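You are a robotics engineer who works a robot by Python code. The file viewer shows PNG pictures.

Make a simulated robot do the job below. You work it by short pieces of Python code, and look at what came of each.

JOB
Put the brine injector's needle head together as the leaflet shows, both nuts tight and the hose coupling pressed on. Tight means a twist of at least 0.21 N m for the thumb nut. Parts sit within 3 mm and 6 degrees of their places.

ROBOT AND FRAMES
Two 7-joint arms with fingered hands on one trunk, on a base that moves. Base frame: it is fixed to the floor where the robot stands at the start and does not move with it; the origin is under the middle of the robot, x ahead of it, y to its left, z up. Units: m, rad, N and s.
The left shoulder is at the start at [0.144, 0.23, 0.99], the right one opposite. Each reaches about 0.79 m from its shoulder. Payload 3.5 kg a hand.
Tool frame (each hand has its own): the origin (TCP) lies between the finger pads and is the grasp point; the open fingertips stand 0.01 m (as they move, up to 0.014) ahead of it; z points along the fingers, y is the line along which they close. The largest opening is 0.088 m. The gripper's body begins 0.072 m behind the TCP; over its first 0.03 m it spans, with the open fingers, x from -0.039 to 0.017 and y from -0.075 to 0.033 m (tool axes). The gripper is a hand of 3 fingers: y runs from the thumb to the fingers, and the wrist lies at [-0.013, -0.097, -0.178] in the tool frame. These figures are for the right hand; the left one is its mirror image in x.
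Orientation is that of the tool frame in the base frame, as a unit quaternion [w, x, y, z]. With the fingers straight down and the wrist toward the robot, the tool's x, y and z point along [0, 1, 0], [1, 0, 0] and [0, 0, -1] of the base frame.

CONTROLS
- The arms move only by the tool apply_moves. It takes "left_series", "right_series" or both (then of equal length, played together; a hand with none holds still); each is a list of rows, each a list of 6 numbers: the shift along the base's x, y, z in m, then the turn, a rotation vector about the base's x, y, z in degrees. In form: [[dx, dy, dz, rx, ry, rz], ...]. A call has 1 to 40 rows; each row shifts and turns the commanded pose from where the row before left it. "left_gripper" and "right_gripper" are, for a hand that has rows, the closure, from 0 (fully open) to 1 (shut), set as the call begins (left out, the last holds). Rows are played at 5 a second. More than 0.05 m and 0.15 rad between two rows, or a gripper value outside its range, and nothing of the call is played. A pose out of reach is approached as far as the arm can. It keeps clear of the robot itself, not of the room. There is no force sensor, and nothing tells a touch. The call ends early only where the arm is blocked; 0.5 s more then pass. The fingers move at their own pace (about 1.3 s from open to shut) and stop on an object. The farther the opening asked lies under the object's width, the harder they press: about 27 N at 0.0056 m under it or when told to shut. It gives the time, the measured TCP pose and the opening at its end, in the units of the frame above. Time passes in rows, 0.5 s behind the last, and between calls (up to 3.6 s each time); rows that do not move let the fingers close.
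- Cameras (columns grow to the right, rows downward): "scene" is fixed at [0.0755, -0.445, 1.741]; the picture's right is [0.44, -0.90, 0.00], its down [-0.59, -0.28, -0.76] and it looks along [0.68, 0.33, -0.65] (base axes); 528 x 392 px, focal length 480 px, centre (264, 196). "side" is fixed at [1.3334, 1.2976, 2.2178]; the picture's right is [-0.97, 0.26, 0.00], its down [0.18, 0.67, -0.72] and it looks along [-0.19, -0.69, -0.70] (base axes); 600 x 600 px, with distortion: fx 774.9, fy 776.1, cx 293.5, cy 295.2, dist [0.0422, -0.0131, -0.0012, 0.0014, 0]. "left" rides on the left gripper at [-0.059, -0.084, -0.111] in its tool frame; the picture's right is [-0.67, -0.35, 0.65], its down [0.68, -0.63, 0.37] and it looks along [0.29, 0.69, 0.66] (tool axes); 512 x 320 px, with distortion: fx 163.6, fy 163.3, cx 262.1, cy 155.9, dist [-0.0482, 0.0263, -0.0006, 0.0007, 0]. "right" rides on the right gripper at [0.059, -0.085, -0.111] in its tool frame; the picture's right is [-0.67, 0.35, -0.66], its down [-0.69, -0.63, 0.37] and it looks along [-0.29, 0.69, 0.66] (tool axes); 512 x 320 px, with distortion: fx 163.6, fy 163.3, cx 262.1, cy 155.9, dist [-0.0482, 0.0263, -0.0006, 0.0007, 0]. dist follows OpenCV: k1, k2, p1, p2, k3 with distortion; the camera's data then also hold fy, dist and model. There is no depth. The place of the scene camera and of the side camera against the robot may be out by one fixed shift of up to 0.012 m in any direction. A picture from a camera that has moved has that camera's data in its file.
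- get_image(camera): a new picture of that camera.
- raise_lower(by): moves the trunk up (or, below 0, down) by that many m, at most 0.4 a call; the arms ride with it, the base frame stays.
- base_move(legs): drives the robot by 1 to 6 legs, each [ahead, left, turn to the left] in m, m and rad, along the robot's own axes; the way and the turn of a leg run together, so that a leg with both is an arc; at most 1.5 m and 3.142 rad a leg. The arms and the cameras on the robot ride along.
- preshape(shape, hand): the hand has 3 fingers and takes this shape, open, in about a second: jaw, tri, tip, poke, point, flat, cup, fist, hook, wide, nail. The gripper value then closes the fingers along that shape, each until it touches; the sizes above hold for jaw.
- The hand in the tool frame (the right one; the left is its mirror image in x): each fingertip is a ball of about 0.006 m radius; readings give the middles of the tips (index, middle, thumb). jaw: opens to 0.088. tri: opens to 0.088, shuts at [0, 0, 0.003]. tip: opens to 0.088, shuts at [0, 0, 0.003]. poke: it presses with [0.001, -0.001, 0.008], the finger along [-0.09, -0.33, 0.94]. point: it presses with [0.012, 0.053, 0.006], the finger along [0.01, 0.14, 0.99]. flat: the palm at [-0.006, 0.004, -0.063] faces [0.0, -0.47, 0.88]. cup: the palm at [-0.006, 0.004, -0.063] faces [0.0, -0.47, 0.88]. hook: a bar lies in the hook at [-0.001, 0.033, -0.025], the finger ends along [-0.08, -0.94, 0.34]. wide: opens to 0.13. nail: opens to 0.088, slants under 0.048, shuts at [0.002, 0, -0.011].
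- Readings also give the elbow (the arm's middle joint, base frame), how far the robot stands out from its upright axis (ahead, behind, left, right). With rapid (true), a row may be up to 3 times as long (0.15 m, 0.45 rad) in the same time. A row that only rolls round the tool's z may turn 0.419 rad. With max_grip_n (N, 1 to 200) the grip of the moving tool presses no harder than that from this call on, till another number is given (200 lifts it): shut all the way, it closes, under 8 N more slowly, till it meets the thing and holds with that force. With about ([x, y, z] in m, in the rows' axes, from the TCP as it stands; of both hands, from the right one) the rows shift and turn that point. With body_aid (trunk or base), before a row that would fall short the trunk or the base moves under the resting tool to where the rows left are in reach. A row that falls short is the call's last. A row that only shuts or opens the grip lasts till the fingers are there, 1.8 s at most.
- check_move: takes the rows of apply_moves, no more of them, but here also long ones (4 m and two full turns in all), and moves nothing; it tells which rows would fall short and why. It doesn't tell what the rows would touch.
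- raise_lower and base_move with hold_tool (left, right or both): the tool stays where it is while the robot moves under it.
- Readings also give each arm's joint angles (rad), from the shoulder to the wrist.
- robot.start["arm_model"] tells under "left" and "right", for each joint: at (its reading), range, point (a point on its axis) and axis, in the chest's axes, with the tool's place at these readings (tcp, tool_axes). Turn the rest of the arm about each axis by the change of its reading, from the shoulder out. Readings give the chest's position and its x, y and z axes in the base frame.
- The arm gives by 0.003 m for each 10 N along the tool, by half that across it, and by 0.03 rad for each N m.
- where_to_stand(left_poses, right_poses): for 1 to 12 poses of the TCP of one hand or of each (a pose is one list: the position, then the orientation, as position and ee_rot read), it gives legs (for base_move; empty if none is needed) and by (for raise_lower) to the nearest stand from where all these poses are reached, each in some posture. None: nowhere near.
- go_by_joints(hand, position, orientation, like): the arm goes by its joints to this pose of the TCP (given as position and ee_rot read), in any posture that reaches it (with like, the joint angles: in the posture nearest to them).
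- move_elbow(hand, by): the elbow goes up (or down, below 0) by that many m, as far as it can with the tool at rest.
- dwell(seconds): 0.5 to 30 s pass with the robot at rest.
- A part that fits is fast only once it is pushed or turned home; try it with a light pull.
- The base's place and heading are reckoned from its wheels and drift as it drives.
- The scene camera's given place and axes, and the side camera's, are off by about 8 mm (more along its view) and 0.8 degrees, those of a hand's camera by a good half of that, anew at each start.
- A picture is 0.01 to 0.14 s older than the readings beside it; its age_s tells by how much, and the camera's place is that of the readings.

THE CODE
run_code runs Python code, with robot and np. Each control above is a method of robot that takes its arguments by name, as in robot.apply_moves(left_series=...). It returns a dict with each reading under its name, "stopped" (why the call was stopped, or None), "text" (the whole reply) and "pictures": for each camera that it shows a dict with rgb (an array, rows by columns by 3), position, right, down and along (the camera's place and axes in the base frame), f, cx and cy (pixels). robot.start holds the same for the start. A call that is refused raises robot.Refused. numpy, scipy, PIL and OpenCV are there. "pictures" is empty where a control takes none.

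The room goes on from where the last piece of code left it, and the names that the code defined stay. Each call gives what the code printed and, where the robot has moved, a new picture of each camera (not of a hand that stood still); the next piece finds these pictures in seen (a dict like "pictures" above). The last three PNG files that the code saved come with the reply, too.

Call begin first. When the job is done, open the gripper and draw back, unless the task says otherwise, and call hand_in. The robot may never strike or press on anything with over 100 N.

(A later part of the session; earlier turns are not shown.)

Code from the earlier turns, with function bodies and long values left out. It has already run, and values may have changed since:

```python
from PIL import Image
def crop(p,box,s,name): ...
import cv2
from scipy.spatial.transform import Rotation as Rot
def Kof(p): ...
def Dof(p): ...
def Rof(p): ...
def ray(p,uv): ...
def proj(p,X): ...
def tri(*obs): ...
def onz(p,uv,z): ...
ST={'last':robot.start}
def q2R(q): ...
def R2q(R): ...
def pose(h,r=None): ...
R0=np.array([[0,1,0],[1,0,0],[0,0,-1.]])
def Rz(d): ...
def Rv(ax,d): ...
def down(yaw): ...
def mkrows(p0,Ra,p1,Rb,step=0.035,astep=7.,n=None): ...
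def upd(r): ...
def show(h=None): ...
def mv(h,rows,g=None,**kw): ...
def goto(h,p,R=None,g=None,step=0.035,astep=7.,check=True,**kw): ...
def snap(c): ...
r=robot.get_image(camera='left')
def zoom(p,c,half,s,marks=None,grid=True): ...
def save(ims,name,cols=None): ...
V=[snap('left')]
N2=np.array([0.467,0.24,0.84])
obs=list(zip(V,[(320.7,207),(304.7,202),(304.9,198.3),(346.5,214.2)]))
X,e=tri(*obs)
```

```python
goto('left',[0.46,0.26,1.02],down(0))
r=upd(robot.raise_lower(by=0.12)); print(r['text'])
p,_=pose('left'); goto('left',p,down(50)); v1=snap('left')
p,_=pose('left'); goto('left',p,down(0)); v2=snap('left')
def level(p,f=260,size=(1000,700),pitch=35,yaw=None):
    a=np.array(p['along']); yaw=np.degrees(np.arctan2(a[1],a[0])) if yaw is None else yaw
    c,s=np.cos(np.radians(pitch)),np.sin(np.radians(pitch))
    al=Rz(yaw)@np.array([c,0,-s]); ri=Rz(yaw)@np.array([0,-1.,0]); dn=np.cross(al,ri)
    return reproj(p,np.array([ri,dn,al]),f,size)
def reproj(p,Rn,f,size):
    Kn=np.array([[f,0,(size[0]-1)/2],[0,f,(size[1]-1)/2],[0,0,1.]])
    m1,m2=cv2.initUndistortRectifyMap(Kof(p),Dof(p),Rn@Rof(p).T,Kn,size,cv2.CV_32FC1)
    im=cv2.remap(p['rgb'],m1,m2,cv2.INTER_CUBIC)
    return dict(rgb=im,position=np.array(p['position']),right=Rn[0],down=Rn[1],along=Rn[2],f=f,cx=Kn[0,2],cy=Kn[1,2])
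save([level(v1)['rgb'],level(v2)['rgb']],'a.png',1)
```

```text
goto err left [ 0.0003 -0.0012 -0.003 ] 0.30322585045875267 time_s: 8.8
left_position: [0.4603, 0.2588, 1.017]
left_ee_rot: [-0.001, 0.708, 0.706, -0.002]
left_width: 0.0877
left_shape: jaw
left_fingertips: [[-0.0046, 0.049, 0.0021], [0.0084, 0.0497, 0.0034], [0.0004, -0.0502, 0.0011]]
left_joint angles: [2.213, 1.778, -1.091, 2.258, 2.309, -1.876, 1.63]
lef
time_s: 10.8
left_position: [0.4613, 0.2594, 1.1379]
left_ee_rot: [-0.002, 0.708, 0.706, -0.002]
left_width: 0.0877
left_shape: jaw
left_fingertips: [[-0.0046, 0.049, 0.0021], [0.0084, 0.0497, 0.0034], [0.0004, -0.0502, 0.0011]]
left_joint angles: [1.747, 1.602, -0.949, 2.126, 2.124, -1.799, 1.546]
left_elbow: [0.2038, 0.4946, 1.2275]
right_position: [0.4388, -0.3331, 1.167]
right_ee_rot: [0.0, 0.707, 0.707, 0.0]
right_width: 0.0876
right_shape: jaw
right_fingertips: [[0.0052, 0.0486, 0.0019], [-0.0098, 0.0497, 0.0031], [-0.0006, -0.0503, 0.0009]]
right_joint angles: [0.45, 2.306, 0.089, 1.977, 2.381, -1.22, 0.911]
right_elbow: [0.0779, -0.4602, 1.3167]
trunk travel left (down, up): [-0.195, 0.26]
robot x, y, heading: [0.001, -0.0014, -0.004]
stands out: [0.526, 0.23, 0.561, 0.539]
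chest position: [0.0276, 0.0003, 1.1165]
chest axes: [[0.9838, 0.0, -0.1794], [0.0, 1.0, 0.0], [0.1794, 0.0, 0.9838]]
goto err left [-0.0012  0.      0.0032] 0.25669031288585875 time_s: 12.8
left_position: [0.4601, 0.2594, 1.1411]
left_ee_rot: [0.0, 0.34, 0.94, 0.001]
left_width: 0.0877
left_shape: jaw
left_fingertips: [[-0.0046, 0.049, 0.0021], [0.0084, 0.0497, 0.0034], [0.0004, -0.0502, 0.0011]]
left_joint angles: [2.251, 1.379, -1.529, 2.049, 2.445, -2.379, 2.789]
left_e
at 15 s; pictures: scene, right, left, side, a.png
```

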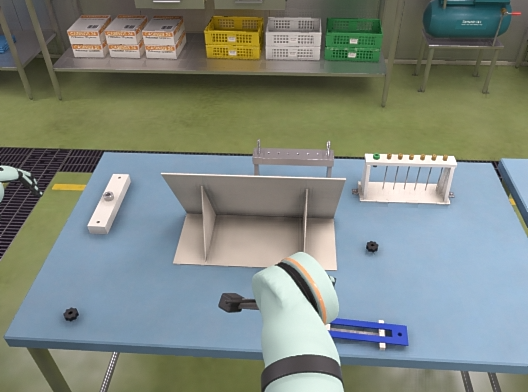

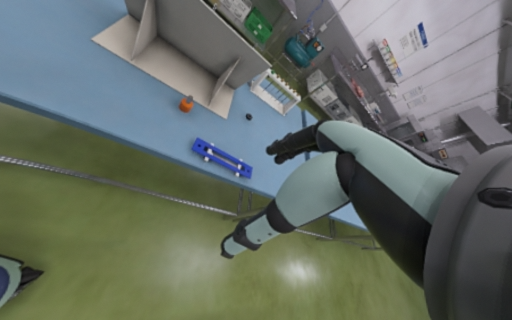

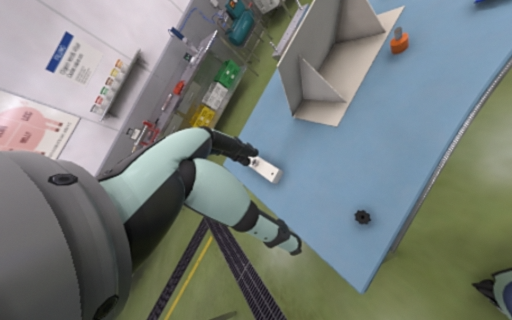

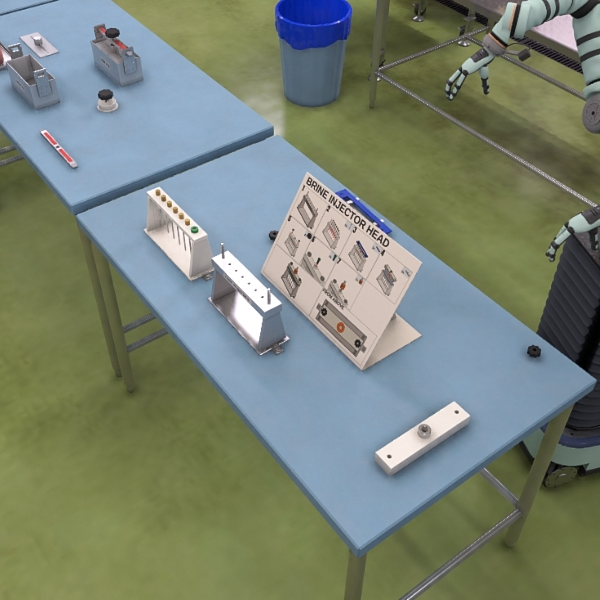

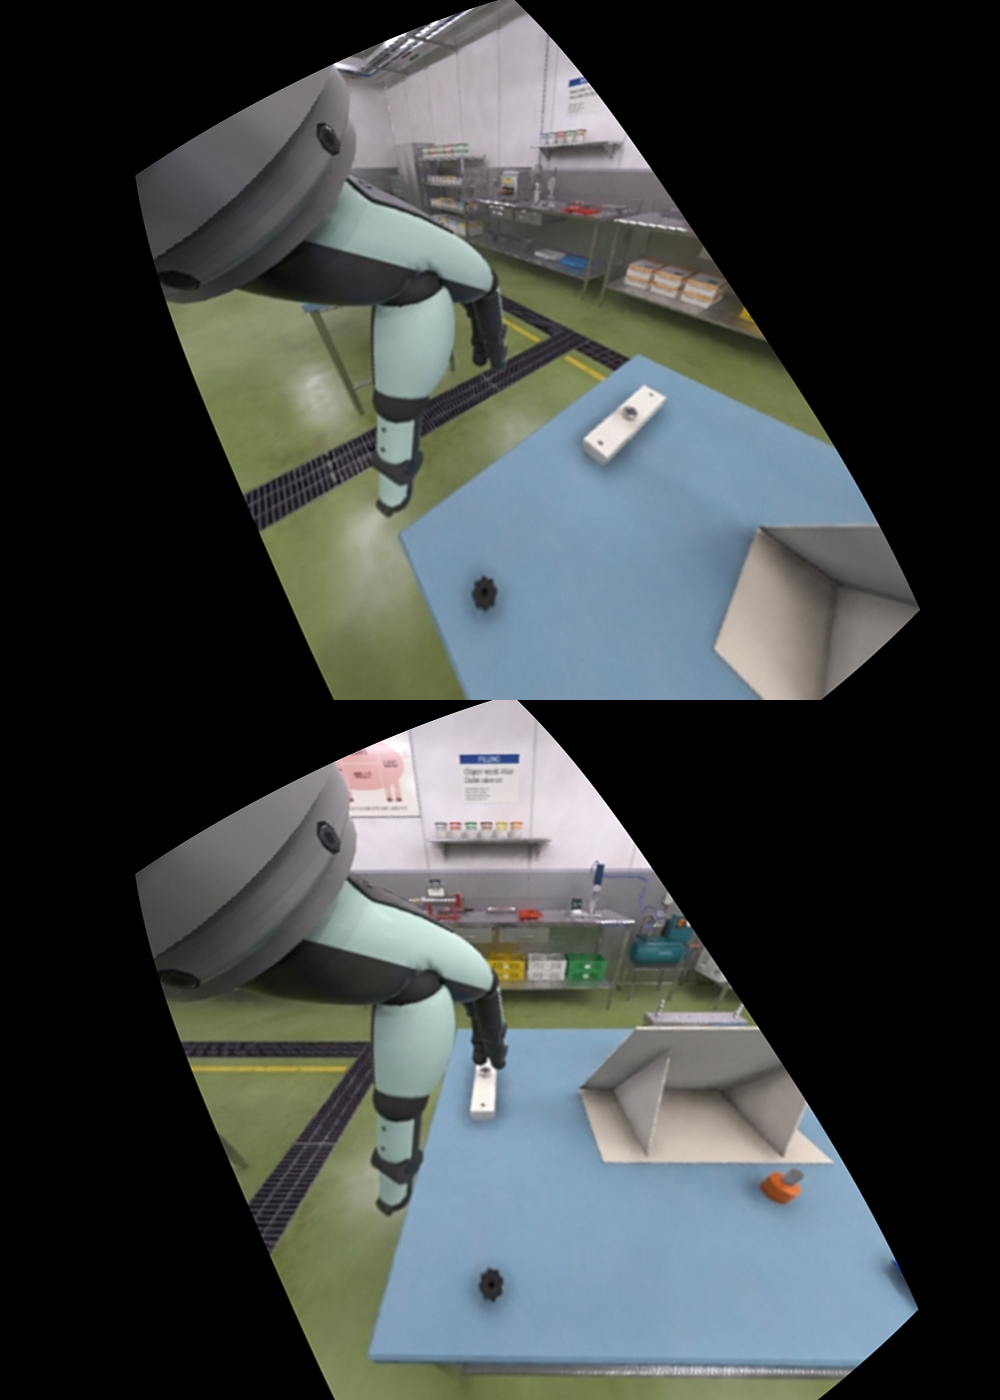

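```python
th=np.radians(21.4); nn=np.array([np.cos(th),np.sin(th),0]); tt=np.array([-np.sin(th),np.cos(th),0])
nt=lambda X:np.array([X@nn,X@tt,X[2]])
l1,l2=level(v1),level(v2)
print(nt(onz(l1,(360,412),0)),nt(onz(l2,(247,467),0)),nt(onz(l1,(454,371),0)),nt(onz(l1,(304,305),0.81)))
print('own table',nt(onz(l1,(400,537),0.805)),nt(onz(l1,(639,354),0.805)),nt(onz(l2,(371,655),0.805)))
print('grate',nt(onz(l1,(255,530),0)),nt(onz(l1,(247,495),0)))
p,_=pose('left')
print(robot.check_move(left_series=mkrows(*pose('left'),p+[-0.05,0.15,0],down(85)))['text'])
```

```text
[0.4913 1.3911 0.    ] [1.1488 1.3476 0.    ] [1.1551 1.3711 0.    ] [0.4659 1.1925 0.81  ]
own table [0.4617 0.1951 0.805 ] [1.1831 0.2066 0.805 ] [0.4647 0.1947 0.805 ]
grate [-0.0368  0.9866  0.    ] [-0.0624  1.1905  0.    ]
every row is in reach
left fingertips at the last pose, as now bent (base frame): [[0.42, 0.457, 1.138], [0.406, 0.46, 1.137], [0.406, 0.359, 1.139]]
at 15 s; pictures: scene, side
```

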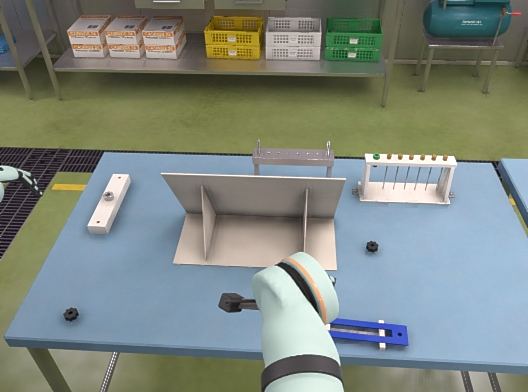

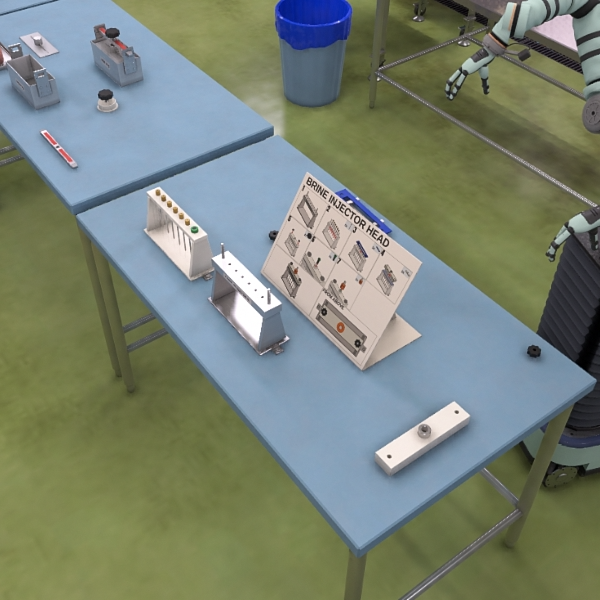

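```python
p,_=pose('left'); goto('left',[0.42,0.38,1.14],down(85)); v1=snap('left')
goto('left',[0.42,0.22,1.14],down(0)); 
goto('right',[0.42,-0.22,1.14],down(0)); show()
l1=level(v1,pitch=25)
save([l1['rgb']],'a.png',1)
```

```text
left p [0.4207 0.2198 1.1407] z [ 0.0042 -0.0014 -1.    ] yaw 0.00 w 0.0877 q [ 2.431  1.616 -1.642  2.279  2.133 -1.623  1.66 ] elb [0.182, 0.4809, 1.2818]
right p [ 0.4213 -0.2208  1.141 ] z [ 0.0014 -0.0014 -1.    ] yaw 0.00 w 0.0876 q [ 0.129  2.419  0.546  2.147  2.271 -1.18   1.333] elb [0.1123, -0.4254, 1.3433]
at 22 s; pictures: scene, right, left, side, a.png
```

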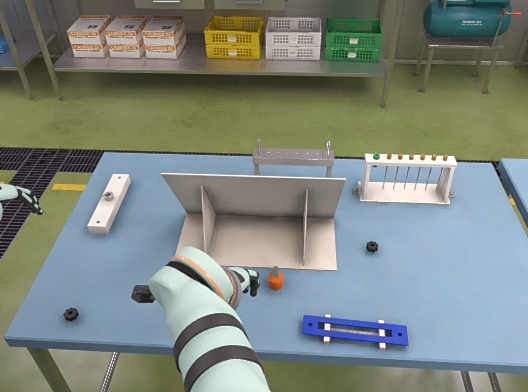

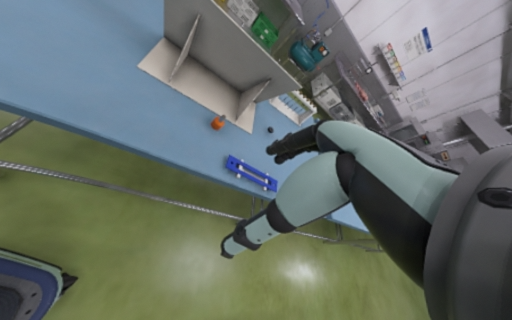

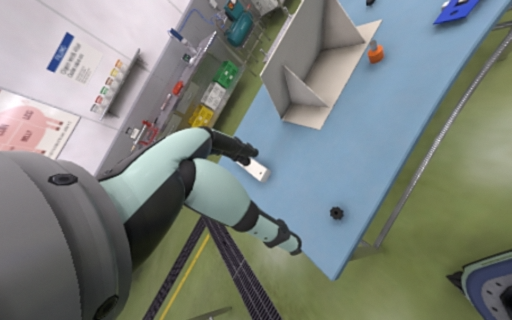

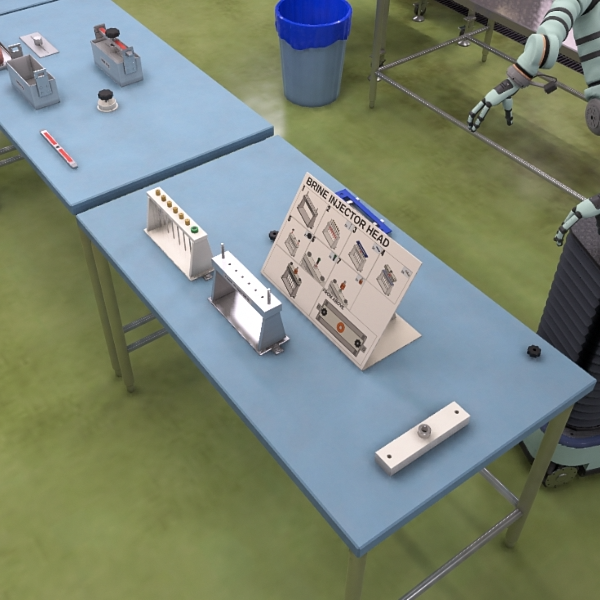

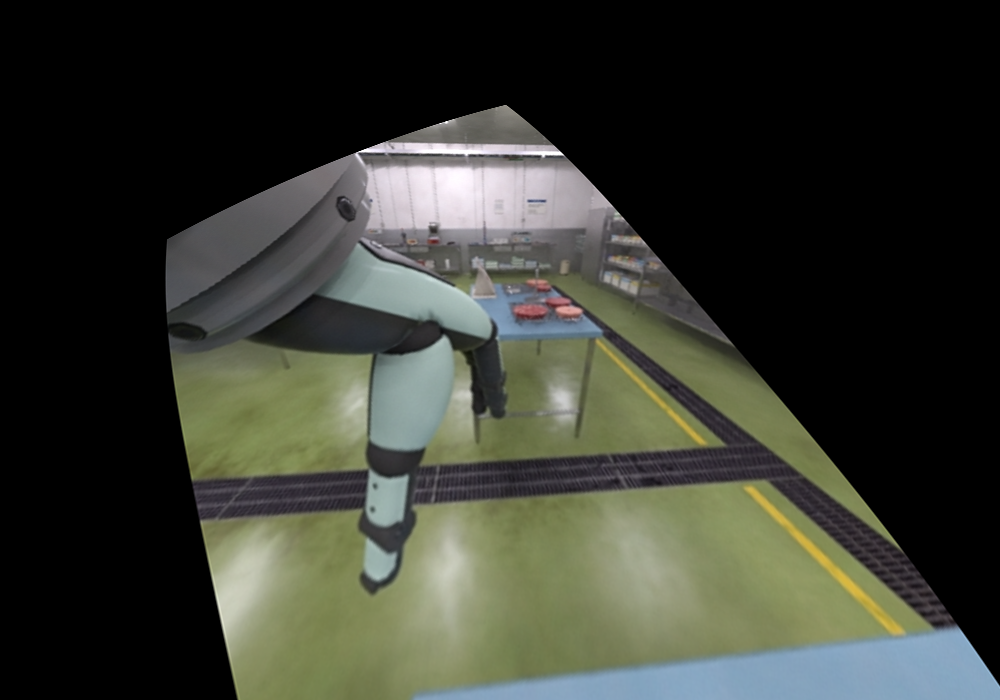

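```python
def basep(): return np.array(ST['last']['robot x, y, heading'])
def drive_to(n,t,**kw):
    x,y,h=basep(); T=nn*n+tt*t; d=Rz(-np.degrees(h))@(T-np.array([x,y,0]))
    k=int(np.ceil(np.linalg.norm(d)/1.4))
    r=upd(robot.base_move(legs=[[float(d[0]/k),float(d[1]/k),0.]]*k,**kw)); b=basep(); print('base',nt(np.array([b[0],b[1],0]))[:2],np.degrees(b[2]-th)); return r
def turn_by(a):
    r=upd(robot.base_move(legs=[[0,0,float(a)]])); b=basep(); print('base',nt(np.array([b[0],b[1],0]))[:2],np.degrees(b[2]-th)); return r
turn_by(th-basep()[2])
drive_to(0.0,0.66)
r=drive_to(0.9,0.66)
print(r['text'])
```

```text
base [0.003 0.001] -0.14326580064645678
base [-0.0106  0.6526] -0.028674241620292026
base [0.891  0.6745] 0.6588751125366965
time_s: 32.7
left_position: [0.899, 1.3116, 1.1399]
left_ee_rot: [0.0, 0.559, 0.829, 0.001]
left_width: 0.0877
left_shape: jaw
left_fingertips: [[-0.0046, 0.049, 0.0021], [0.0084, 0.0497, 0.0034], [0.0004, -0.0502, 0.0011]]
left_joint angles: [2.435, 1.62, -1.641, 2.283, 2.135, -1.625, 1.662]
left_elbow: [0.5759, 1.4572, 1.2846]
right_position: [1.0632, 0.9031, 1.1398]
right_ee_rot: [-0.001, 0.561, 0.828, -0.001]
right_width: 0.0876
right_shape: jaw
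right_fingertips: [[0.0052, 0.0486, 0.0019], [-0.0098, 0.0497, 0.0031], [-0.0006, -0.0503, 0.0009]]
right_joint angles: [0.136, 2.414, 0.545, 2.152, 2.271, -1.182, 1.337]
right_elbow: [0.8515, 0.5941, 1.3403]
trunk travel left (down, up): [-0.195, 0.26]
robot x, y, heading: [0.5835, 0.9531, 0.385]
stands out: [0.486, 0.238, 0.548, 0.504]
chest position: [0.6162, 0.9617, 1.1163]
chest axes: [[0.9122, 0.3668, -0.1827], [-0.3731, 0.9278, -0.0002], [0.1694, 0.0683, 0.9832]]
at 33 s; pictures: scene, right, left, side
```

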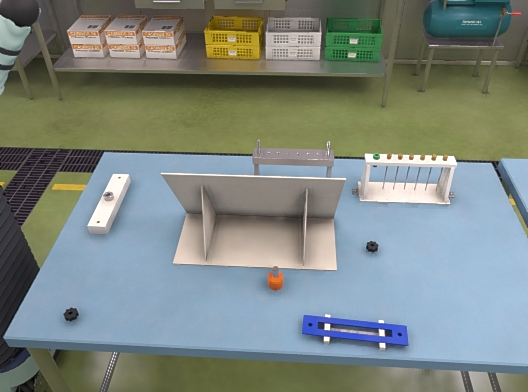

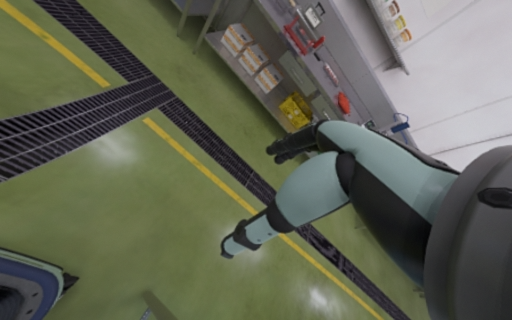

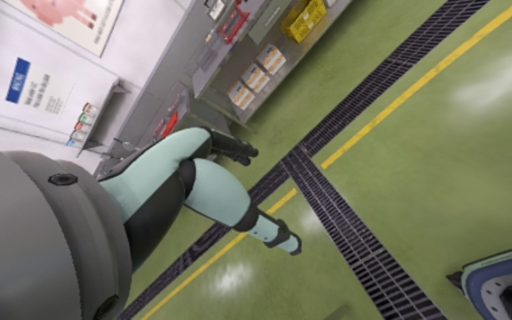

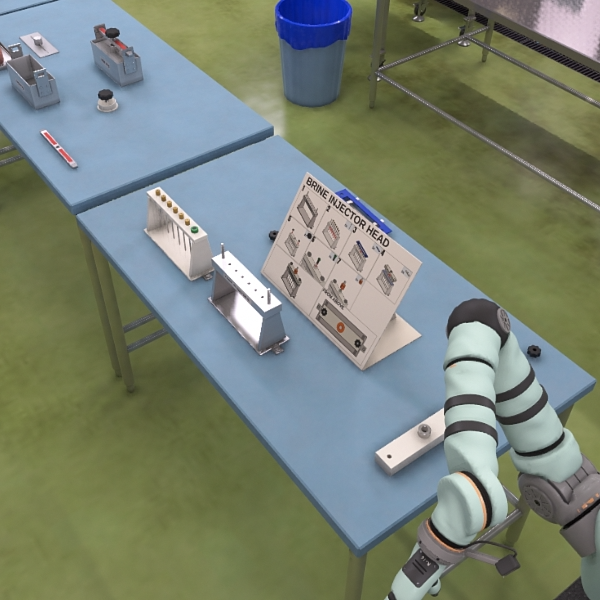

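```python
drive_to(1.68,0.66)
turn_by(-np.pi/2); turn_by(-np.pi/2)
r=drive_to(1.68,-0.48)
show()
```

```text
base [1.6845 0.6554] 0.888058230589026
base [1.6858 0.6525] -87.00366754247925
base [1.6863 0.6566] -176.72885825996616
base [ 1.6959 -0.4937] -174.83809753603444
left p [ 1.4801 -0.2253  1.1389] z [-0.0028 -0.0007 -1.    ] yaw -153.34 w 0.0877 q [ 2.431  1.616 -1.642  2.279  2.133 -1.623  1.66 ] elb [1.8149, -0.3435, 1.2853]
right p [1.2845 0.1673 1.1418] z [-0.0011 -0.0017 -1.    ] yaw -153.50 w 0.0876 q [ 0.129  2.417  0.545  2.149  2.271 -1.178  1.333] elb [1.4666, 0.4917, 1.3431]
at 52 s; pictures: scene, right, left, side
```

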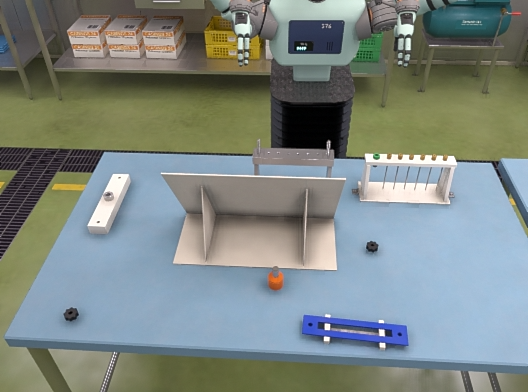

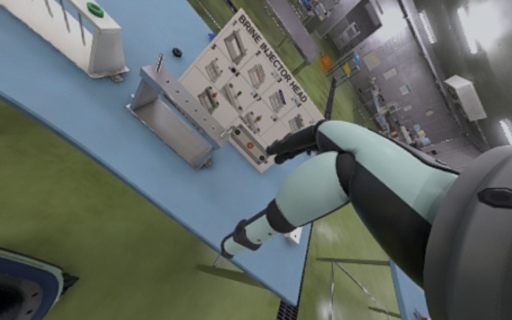

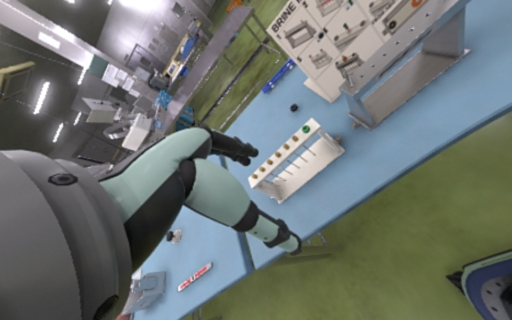

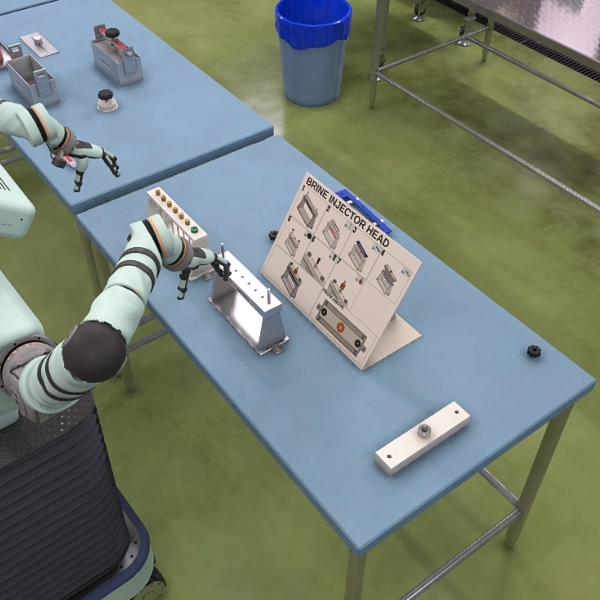

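```python
L,Rr=snap('left'),snap('right')
for k,(a,b) in {'green':((306.5,128.5),(94.5,9)),'nut1':((294.5,107),(177,52))}.items():
    X,e=tri((L,a),(Rr,b)); print(k,nt(X),e)
print('world: green',nt(np.array([1.1813,-0.2545,0.9625])),'nut1',nt(np.array([0.9596,-0.3236,0.8426])))
for c,uvs in [(Rr,[(0,95),(150,205),(297,306)]),(L,[(255,269),(400,172),(511,110)])]:
    for uv in uvs: print(nt(onz(c,uv,0.805)))
save([zoom(L,(360,90),(130,90),4),zoom(Rr,(200,90),(130,90),4)],'a.png',1)
```

```text
green [ 1.0919 -0.7067  0.9367] [0.0009, 0.0009]
nut1 [ 0.8577 -0.6988  0.8185] [0.0012, 0.0012]
world: green [ 1.007  -0.668   0.9625] nut1 [ 0.7754 -0.6514  0.8426]
[ 1.2615 -0.6593  0.805 ]
[ 1.2525 -0.362   0.805 ]
[1.2045 0.1813 0.805 ]
[ 1.279  -1.0961  0.805 ]
[ 1.2509 -0.6186  0.805 ]
[ 1.2491 -0.4367  0.805 ]
at 52 s; pictures: a.png
```

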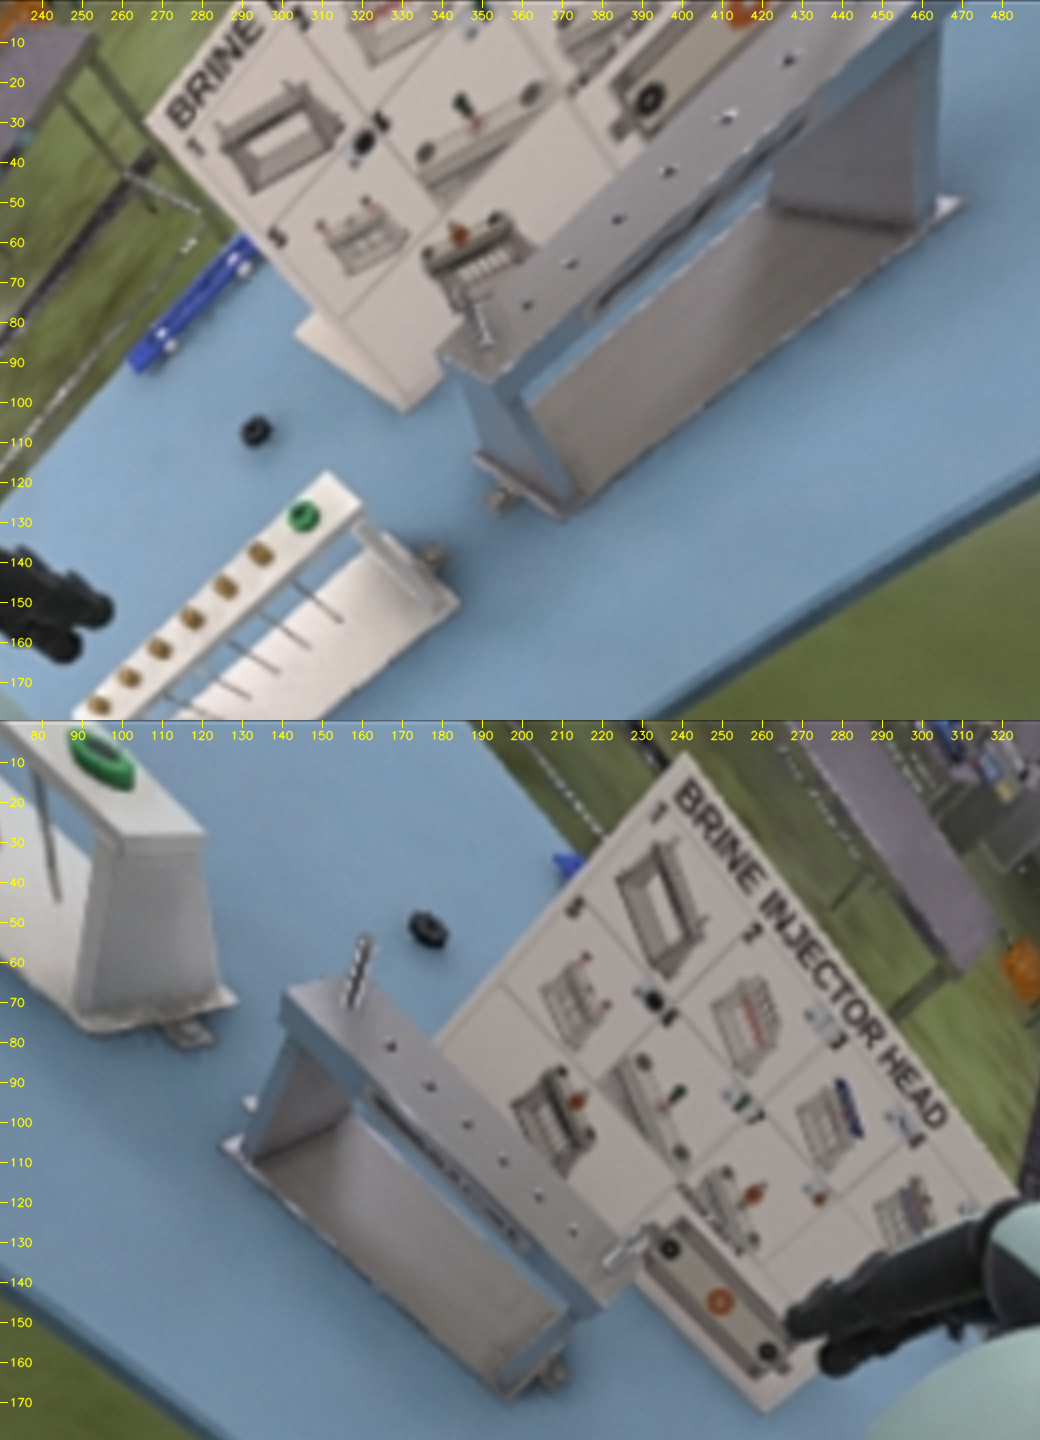

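```python
upd(robot.base_move(legs=[[0,0,-0.033],[0.11,0,0]]))
print(ST['last']['text'])
WF={'o':np.zeros(3),'R':np.eye(3)}
def setWF(o,yaw): WF['o']=np.array([o[0],o[1],0.]); WF['R']=Rz(yaw)
toW=lambda X:WF['R'].T@(np.array(X,float)-WF['o'])
toB=lambda X:WF['R']@np.array(X,float)+WF['o']
b=basep(); setWF(b[:2],np.degrees(b[2]))
def pose(h,r=None):
    r=r or ST['last']; return toW(r[h+'_position']),WF['R'].T@q2R(r[h+'_ee_rot'])
CMD={}
def resync(h=None):
    for k in (['left','right'] if h is None else [h]): CMD[k]=pose(k)
resync()
def yawof(R): return np.degrees(np.arctan2(R[1,1],R[0,1]))
def show(h=None):
    r=ST['last']
    for k in (['left','right'] if h is None else [h]):
        p,R=pose(k); print(k,'p',p,'err mm',np.round((p-CMD[k][0])*1000,1),'z',R[:,2],'yaw %.2f'%yawof(R),'w',r[k+'_width'],'q',np.round(r[k+'_joint angles'],2),'elb',np.round(toW(r[k+'_elbow']),2))
def rowsB(rows): return [[*map(float,WF['R']@np.array(w[:3])),*map(float,WF['R']@np.array(w[3:]))] for w in rows]
def mv(h,rows,g=None,**kw):
    a={h+'_series':rowsB(rows)}
    if g is not None: a[h+'_gripper']=float(g)
    r=upd(robot.apply_moves(**a,**kw))
    p,R=CMD[h]
    for w in rows: p=p+np.array(w[:3]); R=Rot.from_rotvec(w[3:],degrees=True).as_matrix()@R
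    CMD[h]=(p,R)
    p1,R1=pose(h); ea=np.degrees(np.linalg.norm(Rot.from_matrix(R@R1.T).as_rotvec()))
    if r.get('stopped') or np.linalg.norm(p1-p)>0.008 or ea>3:
        print('OFF',h,p1-p,ea,'\n',r['text'][:200],'...',r['text'][-500:]); 
        if r.get('stopped'): resync(h)
    return r
def goto(h,p=None,R=None,g=None,step=0.035,astep=7.,hold=0,**kw):
    p0,Ra=CMD[h]; R=Ra if R is None else R; p=p0 if p is None else np.array(p,float)
    rows=mkrows(p0,Ra,p,R,step,astep)+[[0.]*6]*hold
    return mv(h,rows,g,**kw)
def chk(h,*tg):
    p0,Ra=CMD[h]; rows=[]
    for p,R in tg: rows+=mkrows(p0,Ra,p,R,0.1,20); p0,Ra=np.array(p,float),R
    return robot.check_move(**{h+'_series':rowsB(rows)})['text']
HE={'left':np.zeros(6),'right':np.zeros(6)}
def snap(c):
    p=dict(robot.get_image(camera=c)['pictures'][c]); p['cam']=c
    p['position']=toW(p['position'])
    for k in('right','down','along'): p[k]=WF['R'].T@np.array(p[k])
    p['raw']=(p['position'].copy(),Rof(p).copy())
    p['r']={k:v for k,v in ST['last'].items() if k not in('pictures','text')}
    if c in HE: p['tcp']=pose(c); fixcam(p)
    return p
def fixcam(p,he=None):
    he=HE[p['cam']] if he is None else he
    o,R=p['raw']; U,_,Vt=np.linalg.svd(R); R=U@Vt
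    p['position']=o+R.T@he[:3]; R2=Rot.from_rotvec(he[3:]).as_matrix()@R
    p['right'],p['down'],p['along']=R2; return p
show()
L,Rr=snap('left'),snap('right')
save([zoom(L,(256,160),(256,160),2.5),zoom(Rr,(256,160),(256,160),2.5)],'a.png',1)
```

```text
time_s: 53.7
left_position: [1.3657, -0.2635, 1.1389]
left_ee_rot: [0.001, 0.843, -0.538, -0.001]
left_width: 0.0877
left_shape: jaw
left_fingertips: [[-0.0046, 0.049, 0.0021], [0.0084, 0.0497, 0.0034], [0.0004, -0.0502, 0.0011]]
left_joint angles: [2.433, 1.618, -1.641, 2.283, 2.135, -1.625, 1.662]
left_elbow: [1.6992, -0.3967, 1.2851]
right_position: [1.1839, 0.1378, 1.1404]
right_ee_rot: [0.001, 0.841, -0.541, -0.001]
right_width: 0.0876
right_shape: jaw
right_fingertips: [[0.0052, 0.0486, 0.0019], [-0.0098, 0.0497, 0.0031], [-0.0006, -0.0503, 0.0009]]
right_joint angles: [0.134, 2.416, 0.545, 2.152, 2.271, -1.182, 1.335]
right_elbow: [1.3769, 0.4564, 1.3424]
trunk travel left (down, up): [-0.195, 0.26]
robot x, y, heading: [1.6591, 0.1128, -2.712]
stands out: [0.485, 0.248, 0.548, 0.503]
chest position: [1.6332, 0.1013, 1.1161]
chest axes: [[-0.8934, -0.4112, -0.1807], [0.4181, -0.9084, -0.0001], [-0.1641, -0.0756, 0.9835]]
left p [0.4235 0.2199 1.1389] err mm [0. 0. 0.] z [ 0.0028 -0.0006 -1.    ] yaw 0.29 w 0.0877 q [ 2.43  1.62 -1.64  2.28  2.13 -1.62  1.66] elb [0.18 0.48 1.29]
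right p [ 0.4216 -0.2206  1.1404] err mm [0. 0. 0.] z [ 0.0028 -0.0006 -1.    ] yaw -0.12 w 0.0876 q [ 0.13  2.42  0.55  2.15  2.27 -1.18  1.34] elb [ 0.11 -0.43  1.34]
at 54 s; pictures: scene, right, left, side, a.png
```

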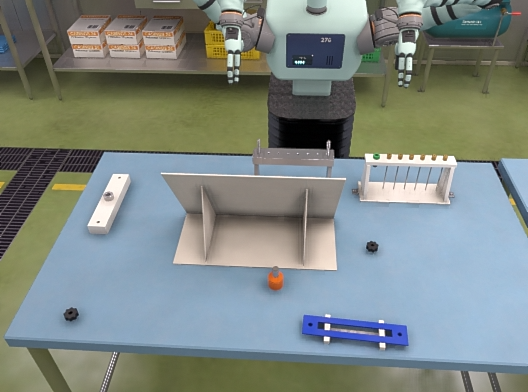

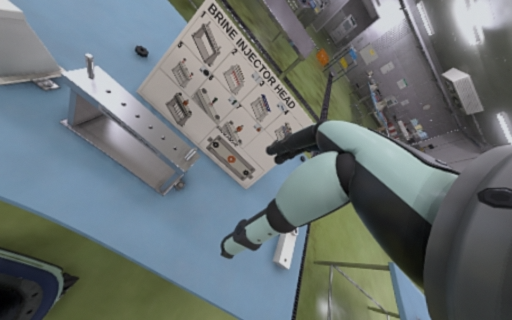

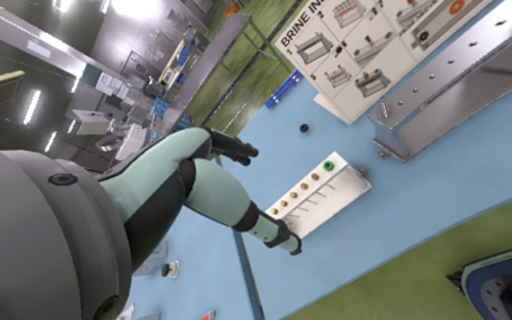

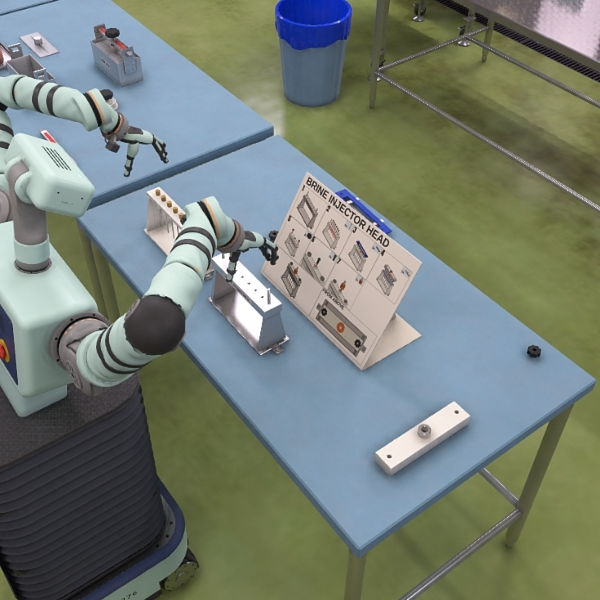

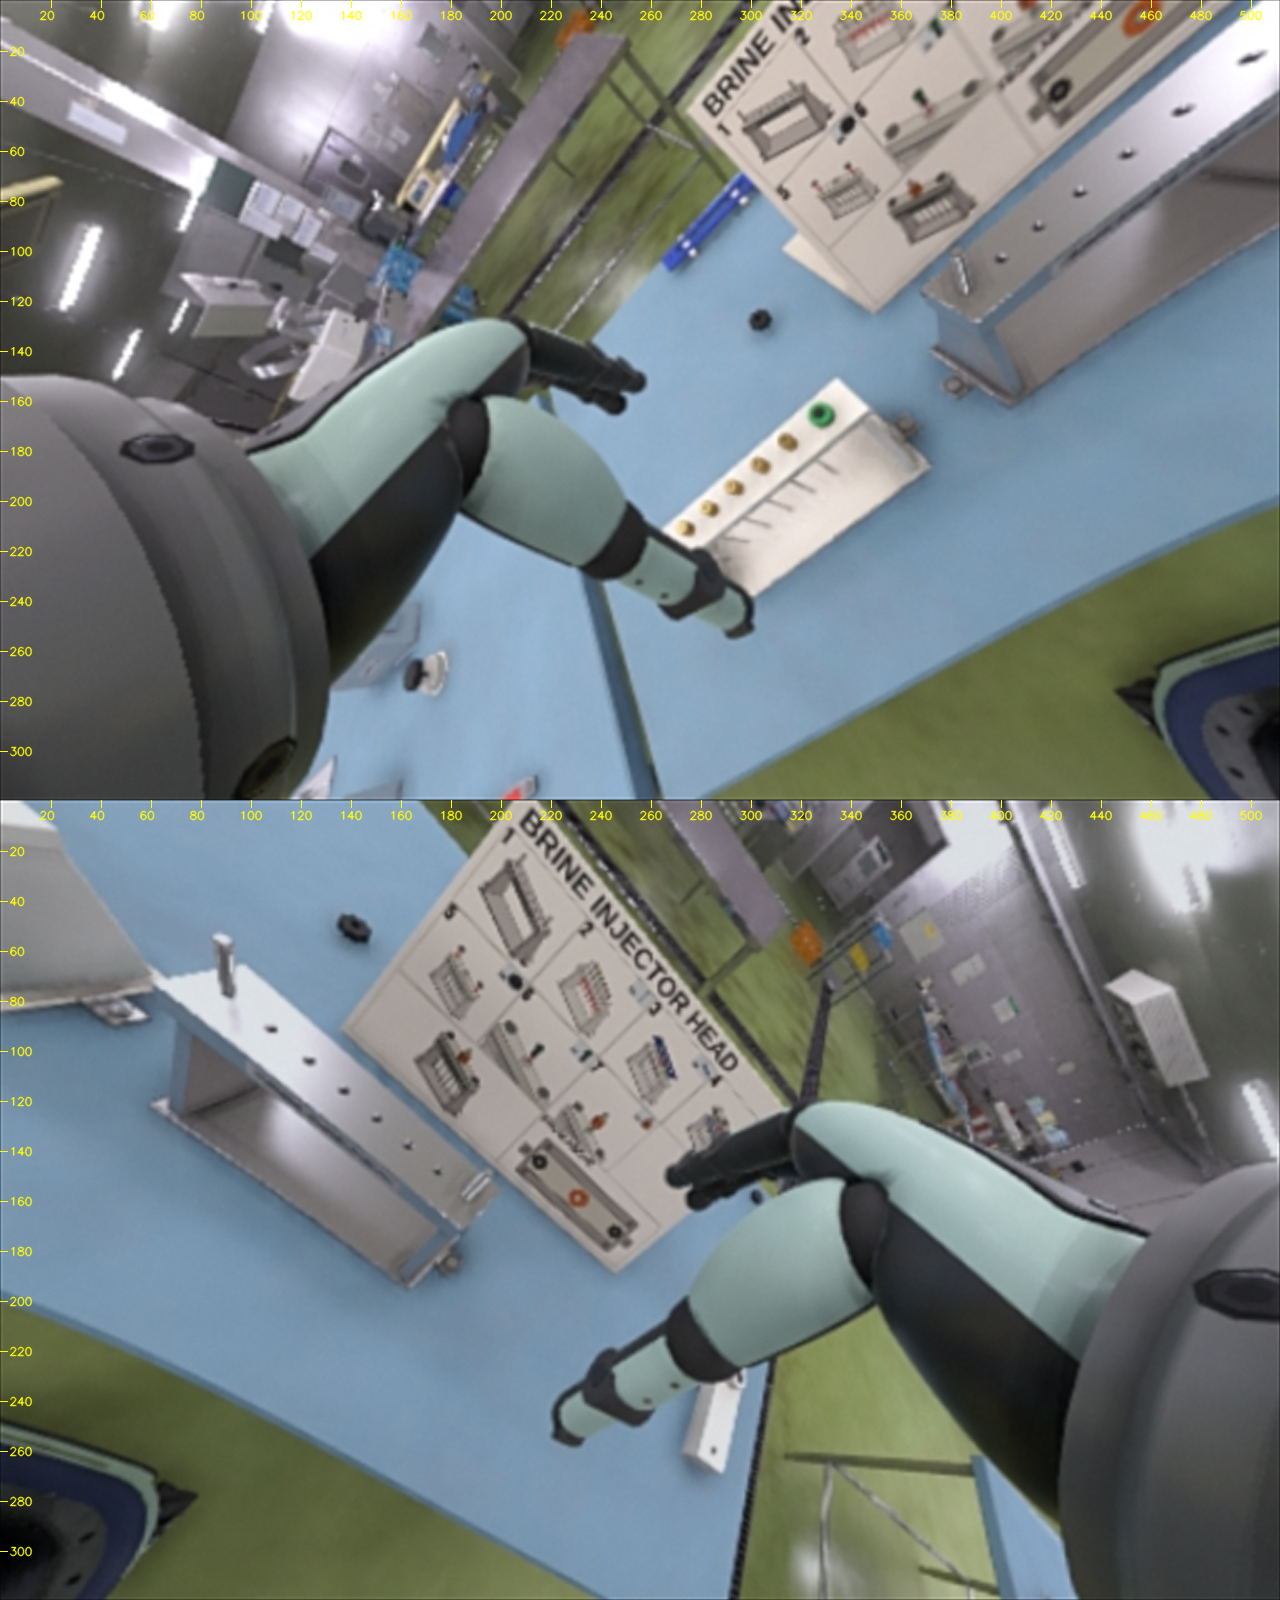

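```python
hl=[(400,102.7),(414.7,90),(431.3,76),(450.3,61),(472.5,43.5),(499.3,23)]
hr=[(108,91),(123,103.7),(137,115.7),(150.3,126.7),(162.7,137.5),(174.5,148)]
for a,b in zip(hl,hr): print(*tri((L,a),(Rr,b)))
for k,(a,b) in {'nut1':((303.5,127.3),(141,50.5)),'leafBL':((349,124),(136.5,90.5)),'studLtop':((383,101.5),(89,55)),'orange':((455,6),(230.5,158.5))}.items(): print(k,*tri((L,a),(Rr,b)))
print(onz(L,(328,165),0.937),onz(L,(314.5,176),0.94),onz(L,(273.5,210.5),0.94))
print(onz(L,(280,320),0.80),onz(L,(511,198),0.80),onz(Rr,(0,197),0.8),onz(Rr,(240,319),0.8))
```

```text
[0.5089 0.0142 0.9384] [0.0016, 0.0016]
[ 0.5092 -0.0135  0.9383] [0.0018, 0.0018]
[ 0.5093 -0.0417  0.9384] [0.002, 0.002]
[ 0.5095 -0.0695  0.9382] [0.0014, 0.0014]
[ 0.5096 -0.0975  0.938 ] [0.0015, 0.0015]
[ 0.5098 -0.1256  0.9371] [0.0017, 0.0017]
nut1 [0.7414 0.1587 0.8201] [0.0029, 0.0029]
leafBL [0.6323 0.0633 0.8123] [0.0023, 0.0023]
studLtop [0.5079 0.0431 0.9824] [0.0003, 0.0003]
orange [ 0.6547 -0.2451  0.8501] [0.0026, 0.0026]
[0.5105 0.1783 0.937 ] [0.5097 0.2134 0.94  ] [0.5098 0.3367 0.94  ]
[0.3412 0.5313 0.8   ] [0.3452 0.0207 0.8   ] [ 0.3398 -0.0117  0.8   ] [ 0.3406 -0.5184  0.8   ]
at 54 s; pictures: none, as the robot has not moved
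```

```python
def ori(yaw,pitch=0,roll=0): # pitch>0: fingers lean toward +x ; roll>0: fingers lean toward +y
    return Rv([1,0,0],roll)@Rv([0,1,0],-pitch)@down(yaw)
goto('right',[0.42,-0.36,1.14],down(0))
PL=[([0.50,0.15,1.10],0,0,0),([0.55,0.10,1.05],-30,0,0),([0.55,0.05,1.05],-60,0,0),([0.58,0.12,1.06],-80,0,-10),([0.55,0.05,1.06],-40,20,-20),
    ([0.60,0.02,1.06],-20,30,0),([0.60,-0.04,1.06],-30,15,10),([0.52,-0.02,1.05],-20,0,0),([0.46,0.02,1.05],0,10,0),([0.48,0.12,1.04],-30,-10,15),
    ([0.50,0.22,1.03],-45,0,0),([0.52,0.25,1.02],0,0,0),([0.55,0.16,1.05],15,15,-15),([0.60,0.15,1.10],-20,-10,0),([0.45,0.1,1.12],-20,30,-10)]
CV={'left':[],'right':[]}
for p,y,pi,ro in PL:
    R=ori(y,pi,ro); t=chk('left',(p,R))
    if not t.startswith('every row'): print(p,y,t[:200]); continue
    goto('left',p,R,hold=2); CV['left'].append(snap('left')); show('left')
save([v['rgb'] for v in CV['left']],'a.png',4)
```

```text
left p [0.4992 0.1494 1.1002] err mm [-0.8 -0.6  0.2] z [-0.0005  0.0044 -1.    ] yaw -0.28 w 0.0877 q [ 2.28  1.27 -1.66  2.06  1.92 -1.48  1.73] elb [0.26 0.41 1.29]
left p [0.5498 0.0991 1.0515] err mm [-0.2 -0.9  1.5] z [ 0.0037 -0.0051 -1.    ] yaw -30.20 w 0.0877 q [ 1.98  1.14 -1.5   1.85  1.83 -1.13  1.01] elb [0.31 0.4  1.24]
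left p [0.5484 0.0492 1.0505] err mm [-1.6 -0.8  0.5] z [-0.0019 -0.0021 -1.    ] yaw -60.10 w 0.0877 q [ 1.84  1.   -1.34  1.64  2.14 -1.13  0.3 ] elb [0.34 0.37 1.21]
left p [0.5769 0.1185 1.0621] err mm [-3.1 -1.5  2.1] z [-0.001  -0.1766 -0.9843] yaw -80.13 w 0.0877 q [ 1.61  1.03 -1.07  1.35  2.59 -1.38 -0.38] elb [0.34 0.4  1.16]
left p [0.5504 0.0483 1.0604] err mm [ 0.4 -1.7  0.4] z [ 0.3446 -0.3201 -0.8825] yaw -35.74 w 0.0877 q [ 1.7   1.19 -1.28  2.09  1.06 -0.8   1.33] elb [0.31 0.43 1.18]
left p [0.5981 0.0199 1.0604] err mm [-1.9 -0.1  0.4] z [ 0.5004 -0.0001 -0.8658] yaw -22.80 w 0.0877 q [ 1.83  0.87 -1.35  1.92  1.03 -1.43  1.7 ] elb [0.36 0.34 1.19]
left p [ 0.5978 -0.0416  1.0603] err mm [-2.2 -1.6  0.3] z [ 0.2581  0.1631 -0.9523] yaw -32.68 w 0.0877 q [ 1.96  0.62 -1.35  1.53  1.5  -1.43  1.23] elb [0.37 0.27 1.22]
left p [ 0.5186 -0.0214  1.0502] err mm [-1.4 -1.4  0.2] z [ 0.0048  0.0042 -1.    ] yaw -19.99 w 0.0877 q [ 1.98  0.78 -1.36  1.8   1.73 -1.49  1.63] elb [0.36 0.31 1.23]
left p [0.4604 0.0198 1.0511] err mm [ 0.4 -0.2  1.1] z [ 0.1747  0.0008 -0.9846] yaw -0.02 w 0.0877 q [ 2.17  0.84 -1.54  2.18  1.7  -1.75  2.42] elb [0.34 0.31 1.28]
left p [0.4782 0.12   1.0408] err mm [-1.8  0.   0.8] z [-0.1701  0.2521 -0.9526] yaw -27.91 w 0.0877 q [ 1.95  1.11 -1.39  1.97  2.06 -1.62  1.24] elb [0.32 0.39 1.24]
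left p [0.4985 0.2164 1.0304] err mm [-1.5 -3.6  0.4] z [ 0.0032  0.0047 -1.    ] yaw -44.82 w 0.0877 q [ 1.54  1.52 -1.12  2.01  2.06 -1.13  0.41] elb [0.23 0.49 1.19]
left p [0.5174 0.2476 1.0213] err mm [-2.6 -2.4  1.3] z [ 0.0017  0.0011 -1.    ] yaw -0.28 w 0.0877 q [ 1.65  1.49 -1.25  2.11  1.66 -1.43  1.52] elb [0.24 0.48 1.2 ]
left p [0.5479 0.1577 1.0502] err mm [-2.1 -2.3  0.2] z [ 0.2625 -0.2536 -0.931 ] yaw 18.41 w 0.0877 q [ 1.71  1.28 -1.27  2.15  1.4  -1.52  2.25] elb [0.29 0.45 1.2 ]
left p [0.5992 0.149  1.1003] err mm [-0.8 -1.   0.3] z [-0.1713  0.0019 -0.9852] yaw -20.33 w 0.0877 q [ 1.84  1.02 -1.18  1.42  2.11 -1.64  1.  ] elb [0.34 0.38 1.22]
left p [0.4503 0.0979 1.1171] err mm [ 0.3 -2.1 -2.9] z [ 0.4982 -0.1501 -0.854 ] yaw -17.77 w 0.0877 q [ 1.1   0.38 -0.16  2.52  1.67 -2.84  1.85] elb [0.34 0.29 0.97]
at 85 s; pictures: scene, right, left, side
```

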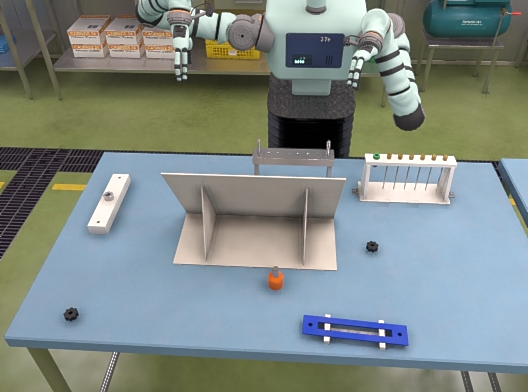

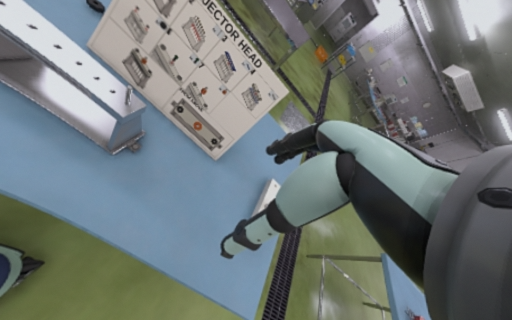

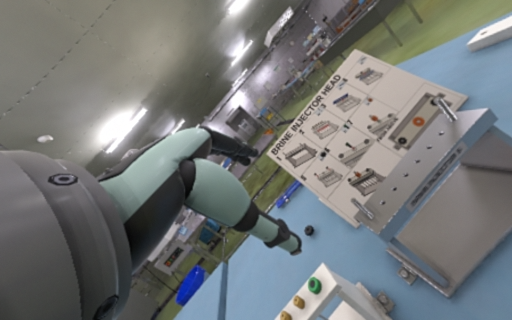

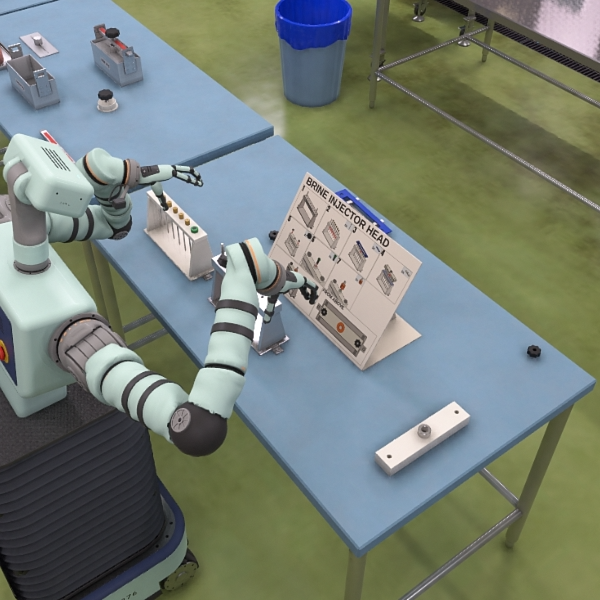

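```python
r=upd(robot.move_elbow(hand='left',by=0.3)); print(r['text'][:900]); show('left')
save([cv2.resize(v['rgb'],(400,250),interpolation=cv2.INTER_AREA) for v in CV['left']],'a.png',4)
```

```text
time_s: 85.2
left_position: [1.2908, -0.164, 1.1171]
left_ee_rot: [0.204, 0.721, -0.638, -0.178]
left_width: 0.0877
left_shape: jaw
left_fingertips: [[-0.0046, 0.049, 0.0021], [0.0084, 0.0497, 0.0034], [0.0004, -0.0502, 0.0011]]
left_joint angles: [1.098, 0.38, -0.164, 2.515, 1.667, -2.84, 1.848]
left_elbow: [1.4694, -0.2934, 0.9731]
left hand out of reach, approached as far as the arm can: row 1
right_position: [1.1287, 0.2652, 1.1413]
right_ee_rot: [-0.001, 0.843, -0.538, 0.002]
right_width: 0.0877
right_shape: jaw
right_fingertips: [[0.0052, 0.0486, 0.0019], [-0.0098, 0.0497, 0.0031], [-0.0006, -0.0503, 0.0009]]
right_joint angles: [0.387, 1.792, 0.438, 2.065, 2.246, -1.805, 1.239]
right_elbow: [1.3326, 0.5468, 1.1917]
trunk travel left (down, up): [-0.195, 0.26]
robot x, y, heading: [1.6594, 0.113, -2.712]
stands out: [0.502, 0.249, 0.355, 0.599]
chest position: [1.6326, 0.1023, 1.11
left p [0.4501 0.0983 1.1171] err mm [ 0.1 -1.7 -2.9] z [ 0.4978 -0.1543 -0.8534] yaw -17.69 w 0.0877 q [ 1.1   0.38 -0.16  2.52  1.67 -2.84  1.85] elb [0.34 0.29 0.97]
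at 85 s; pictures: scene, side, a.png
```

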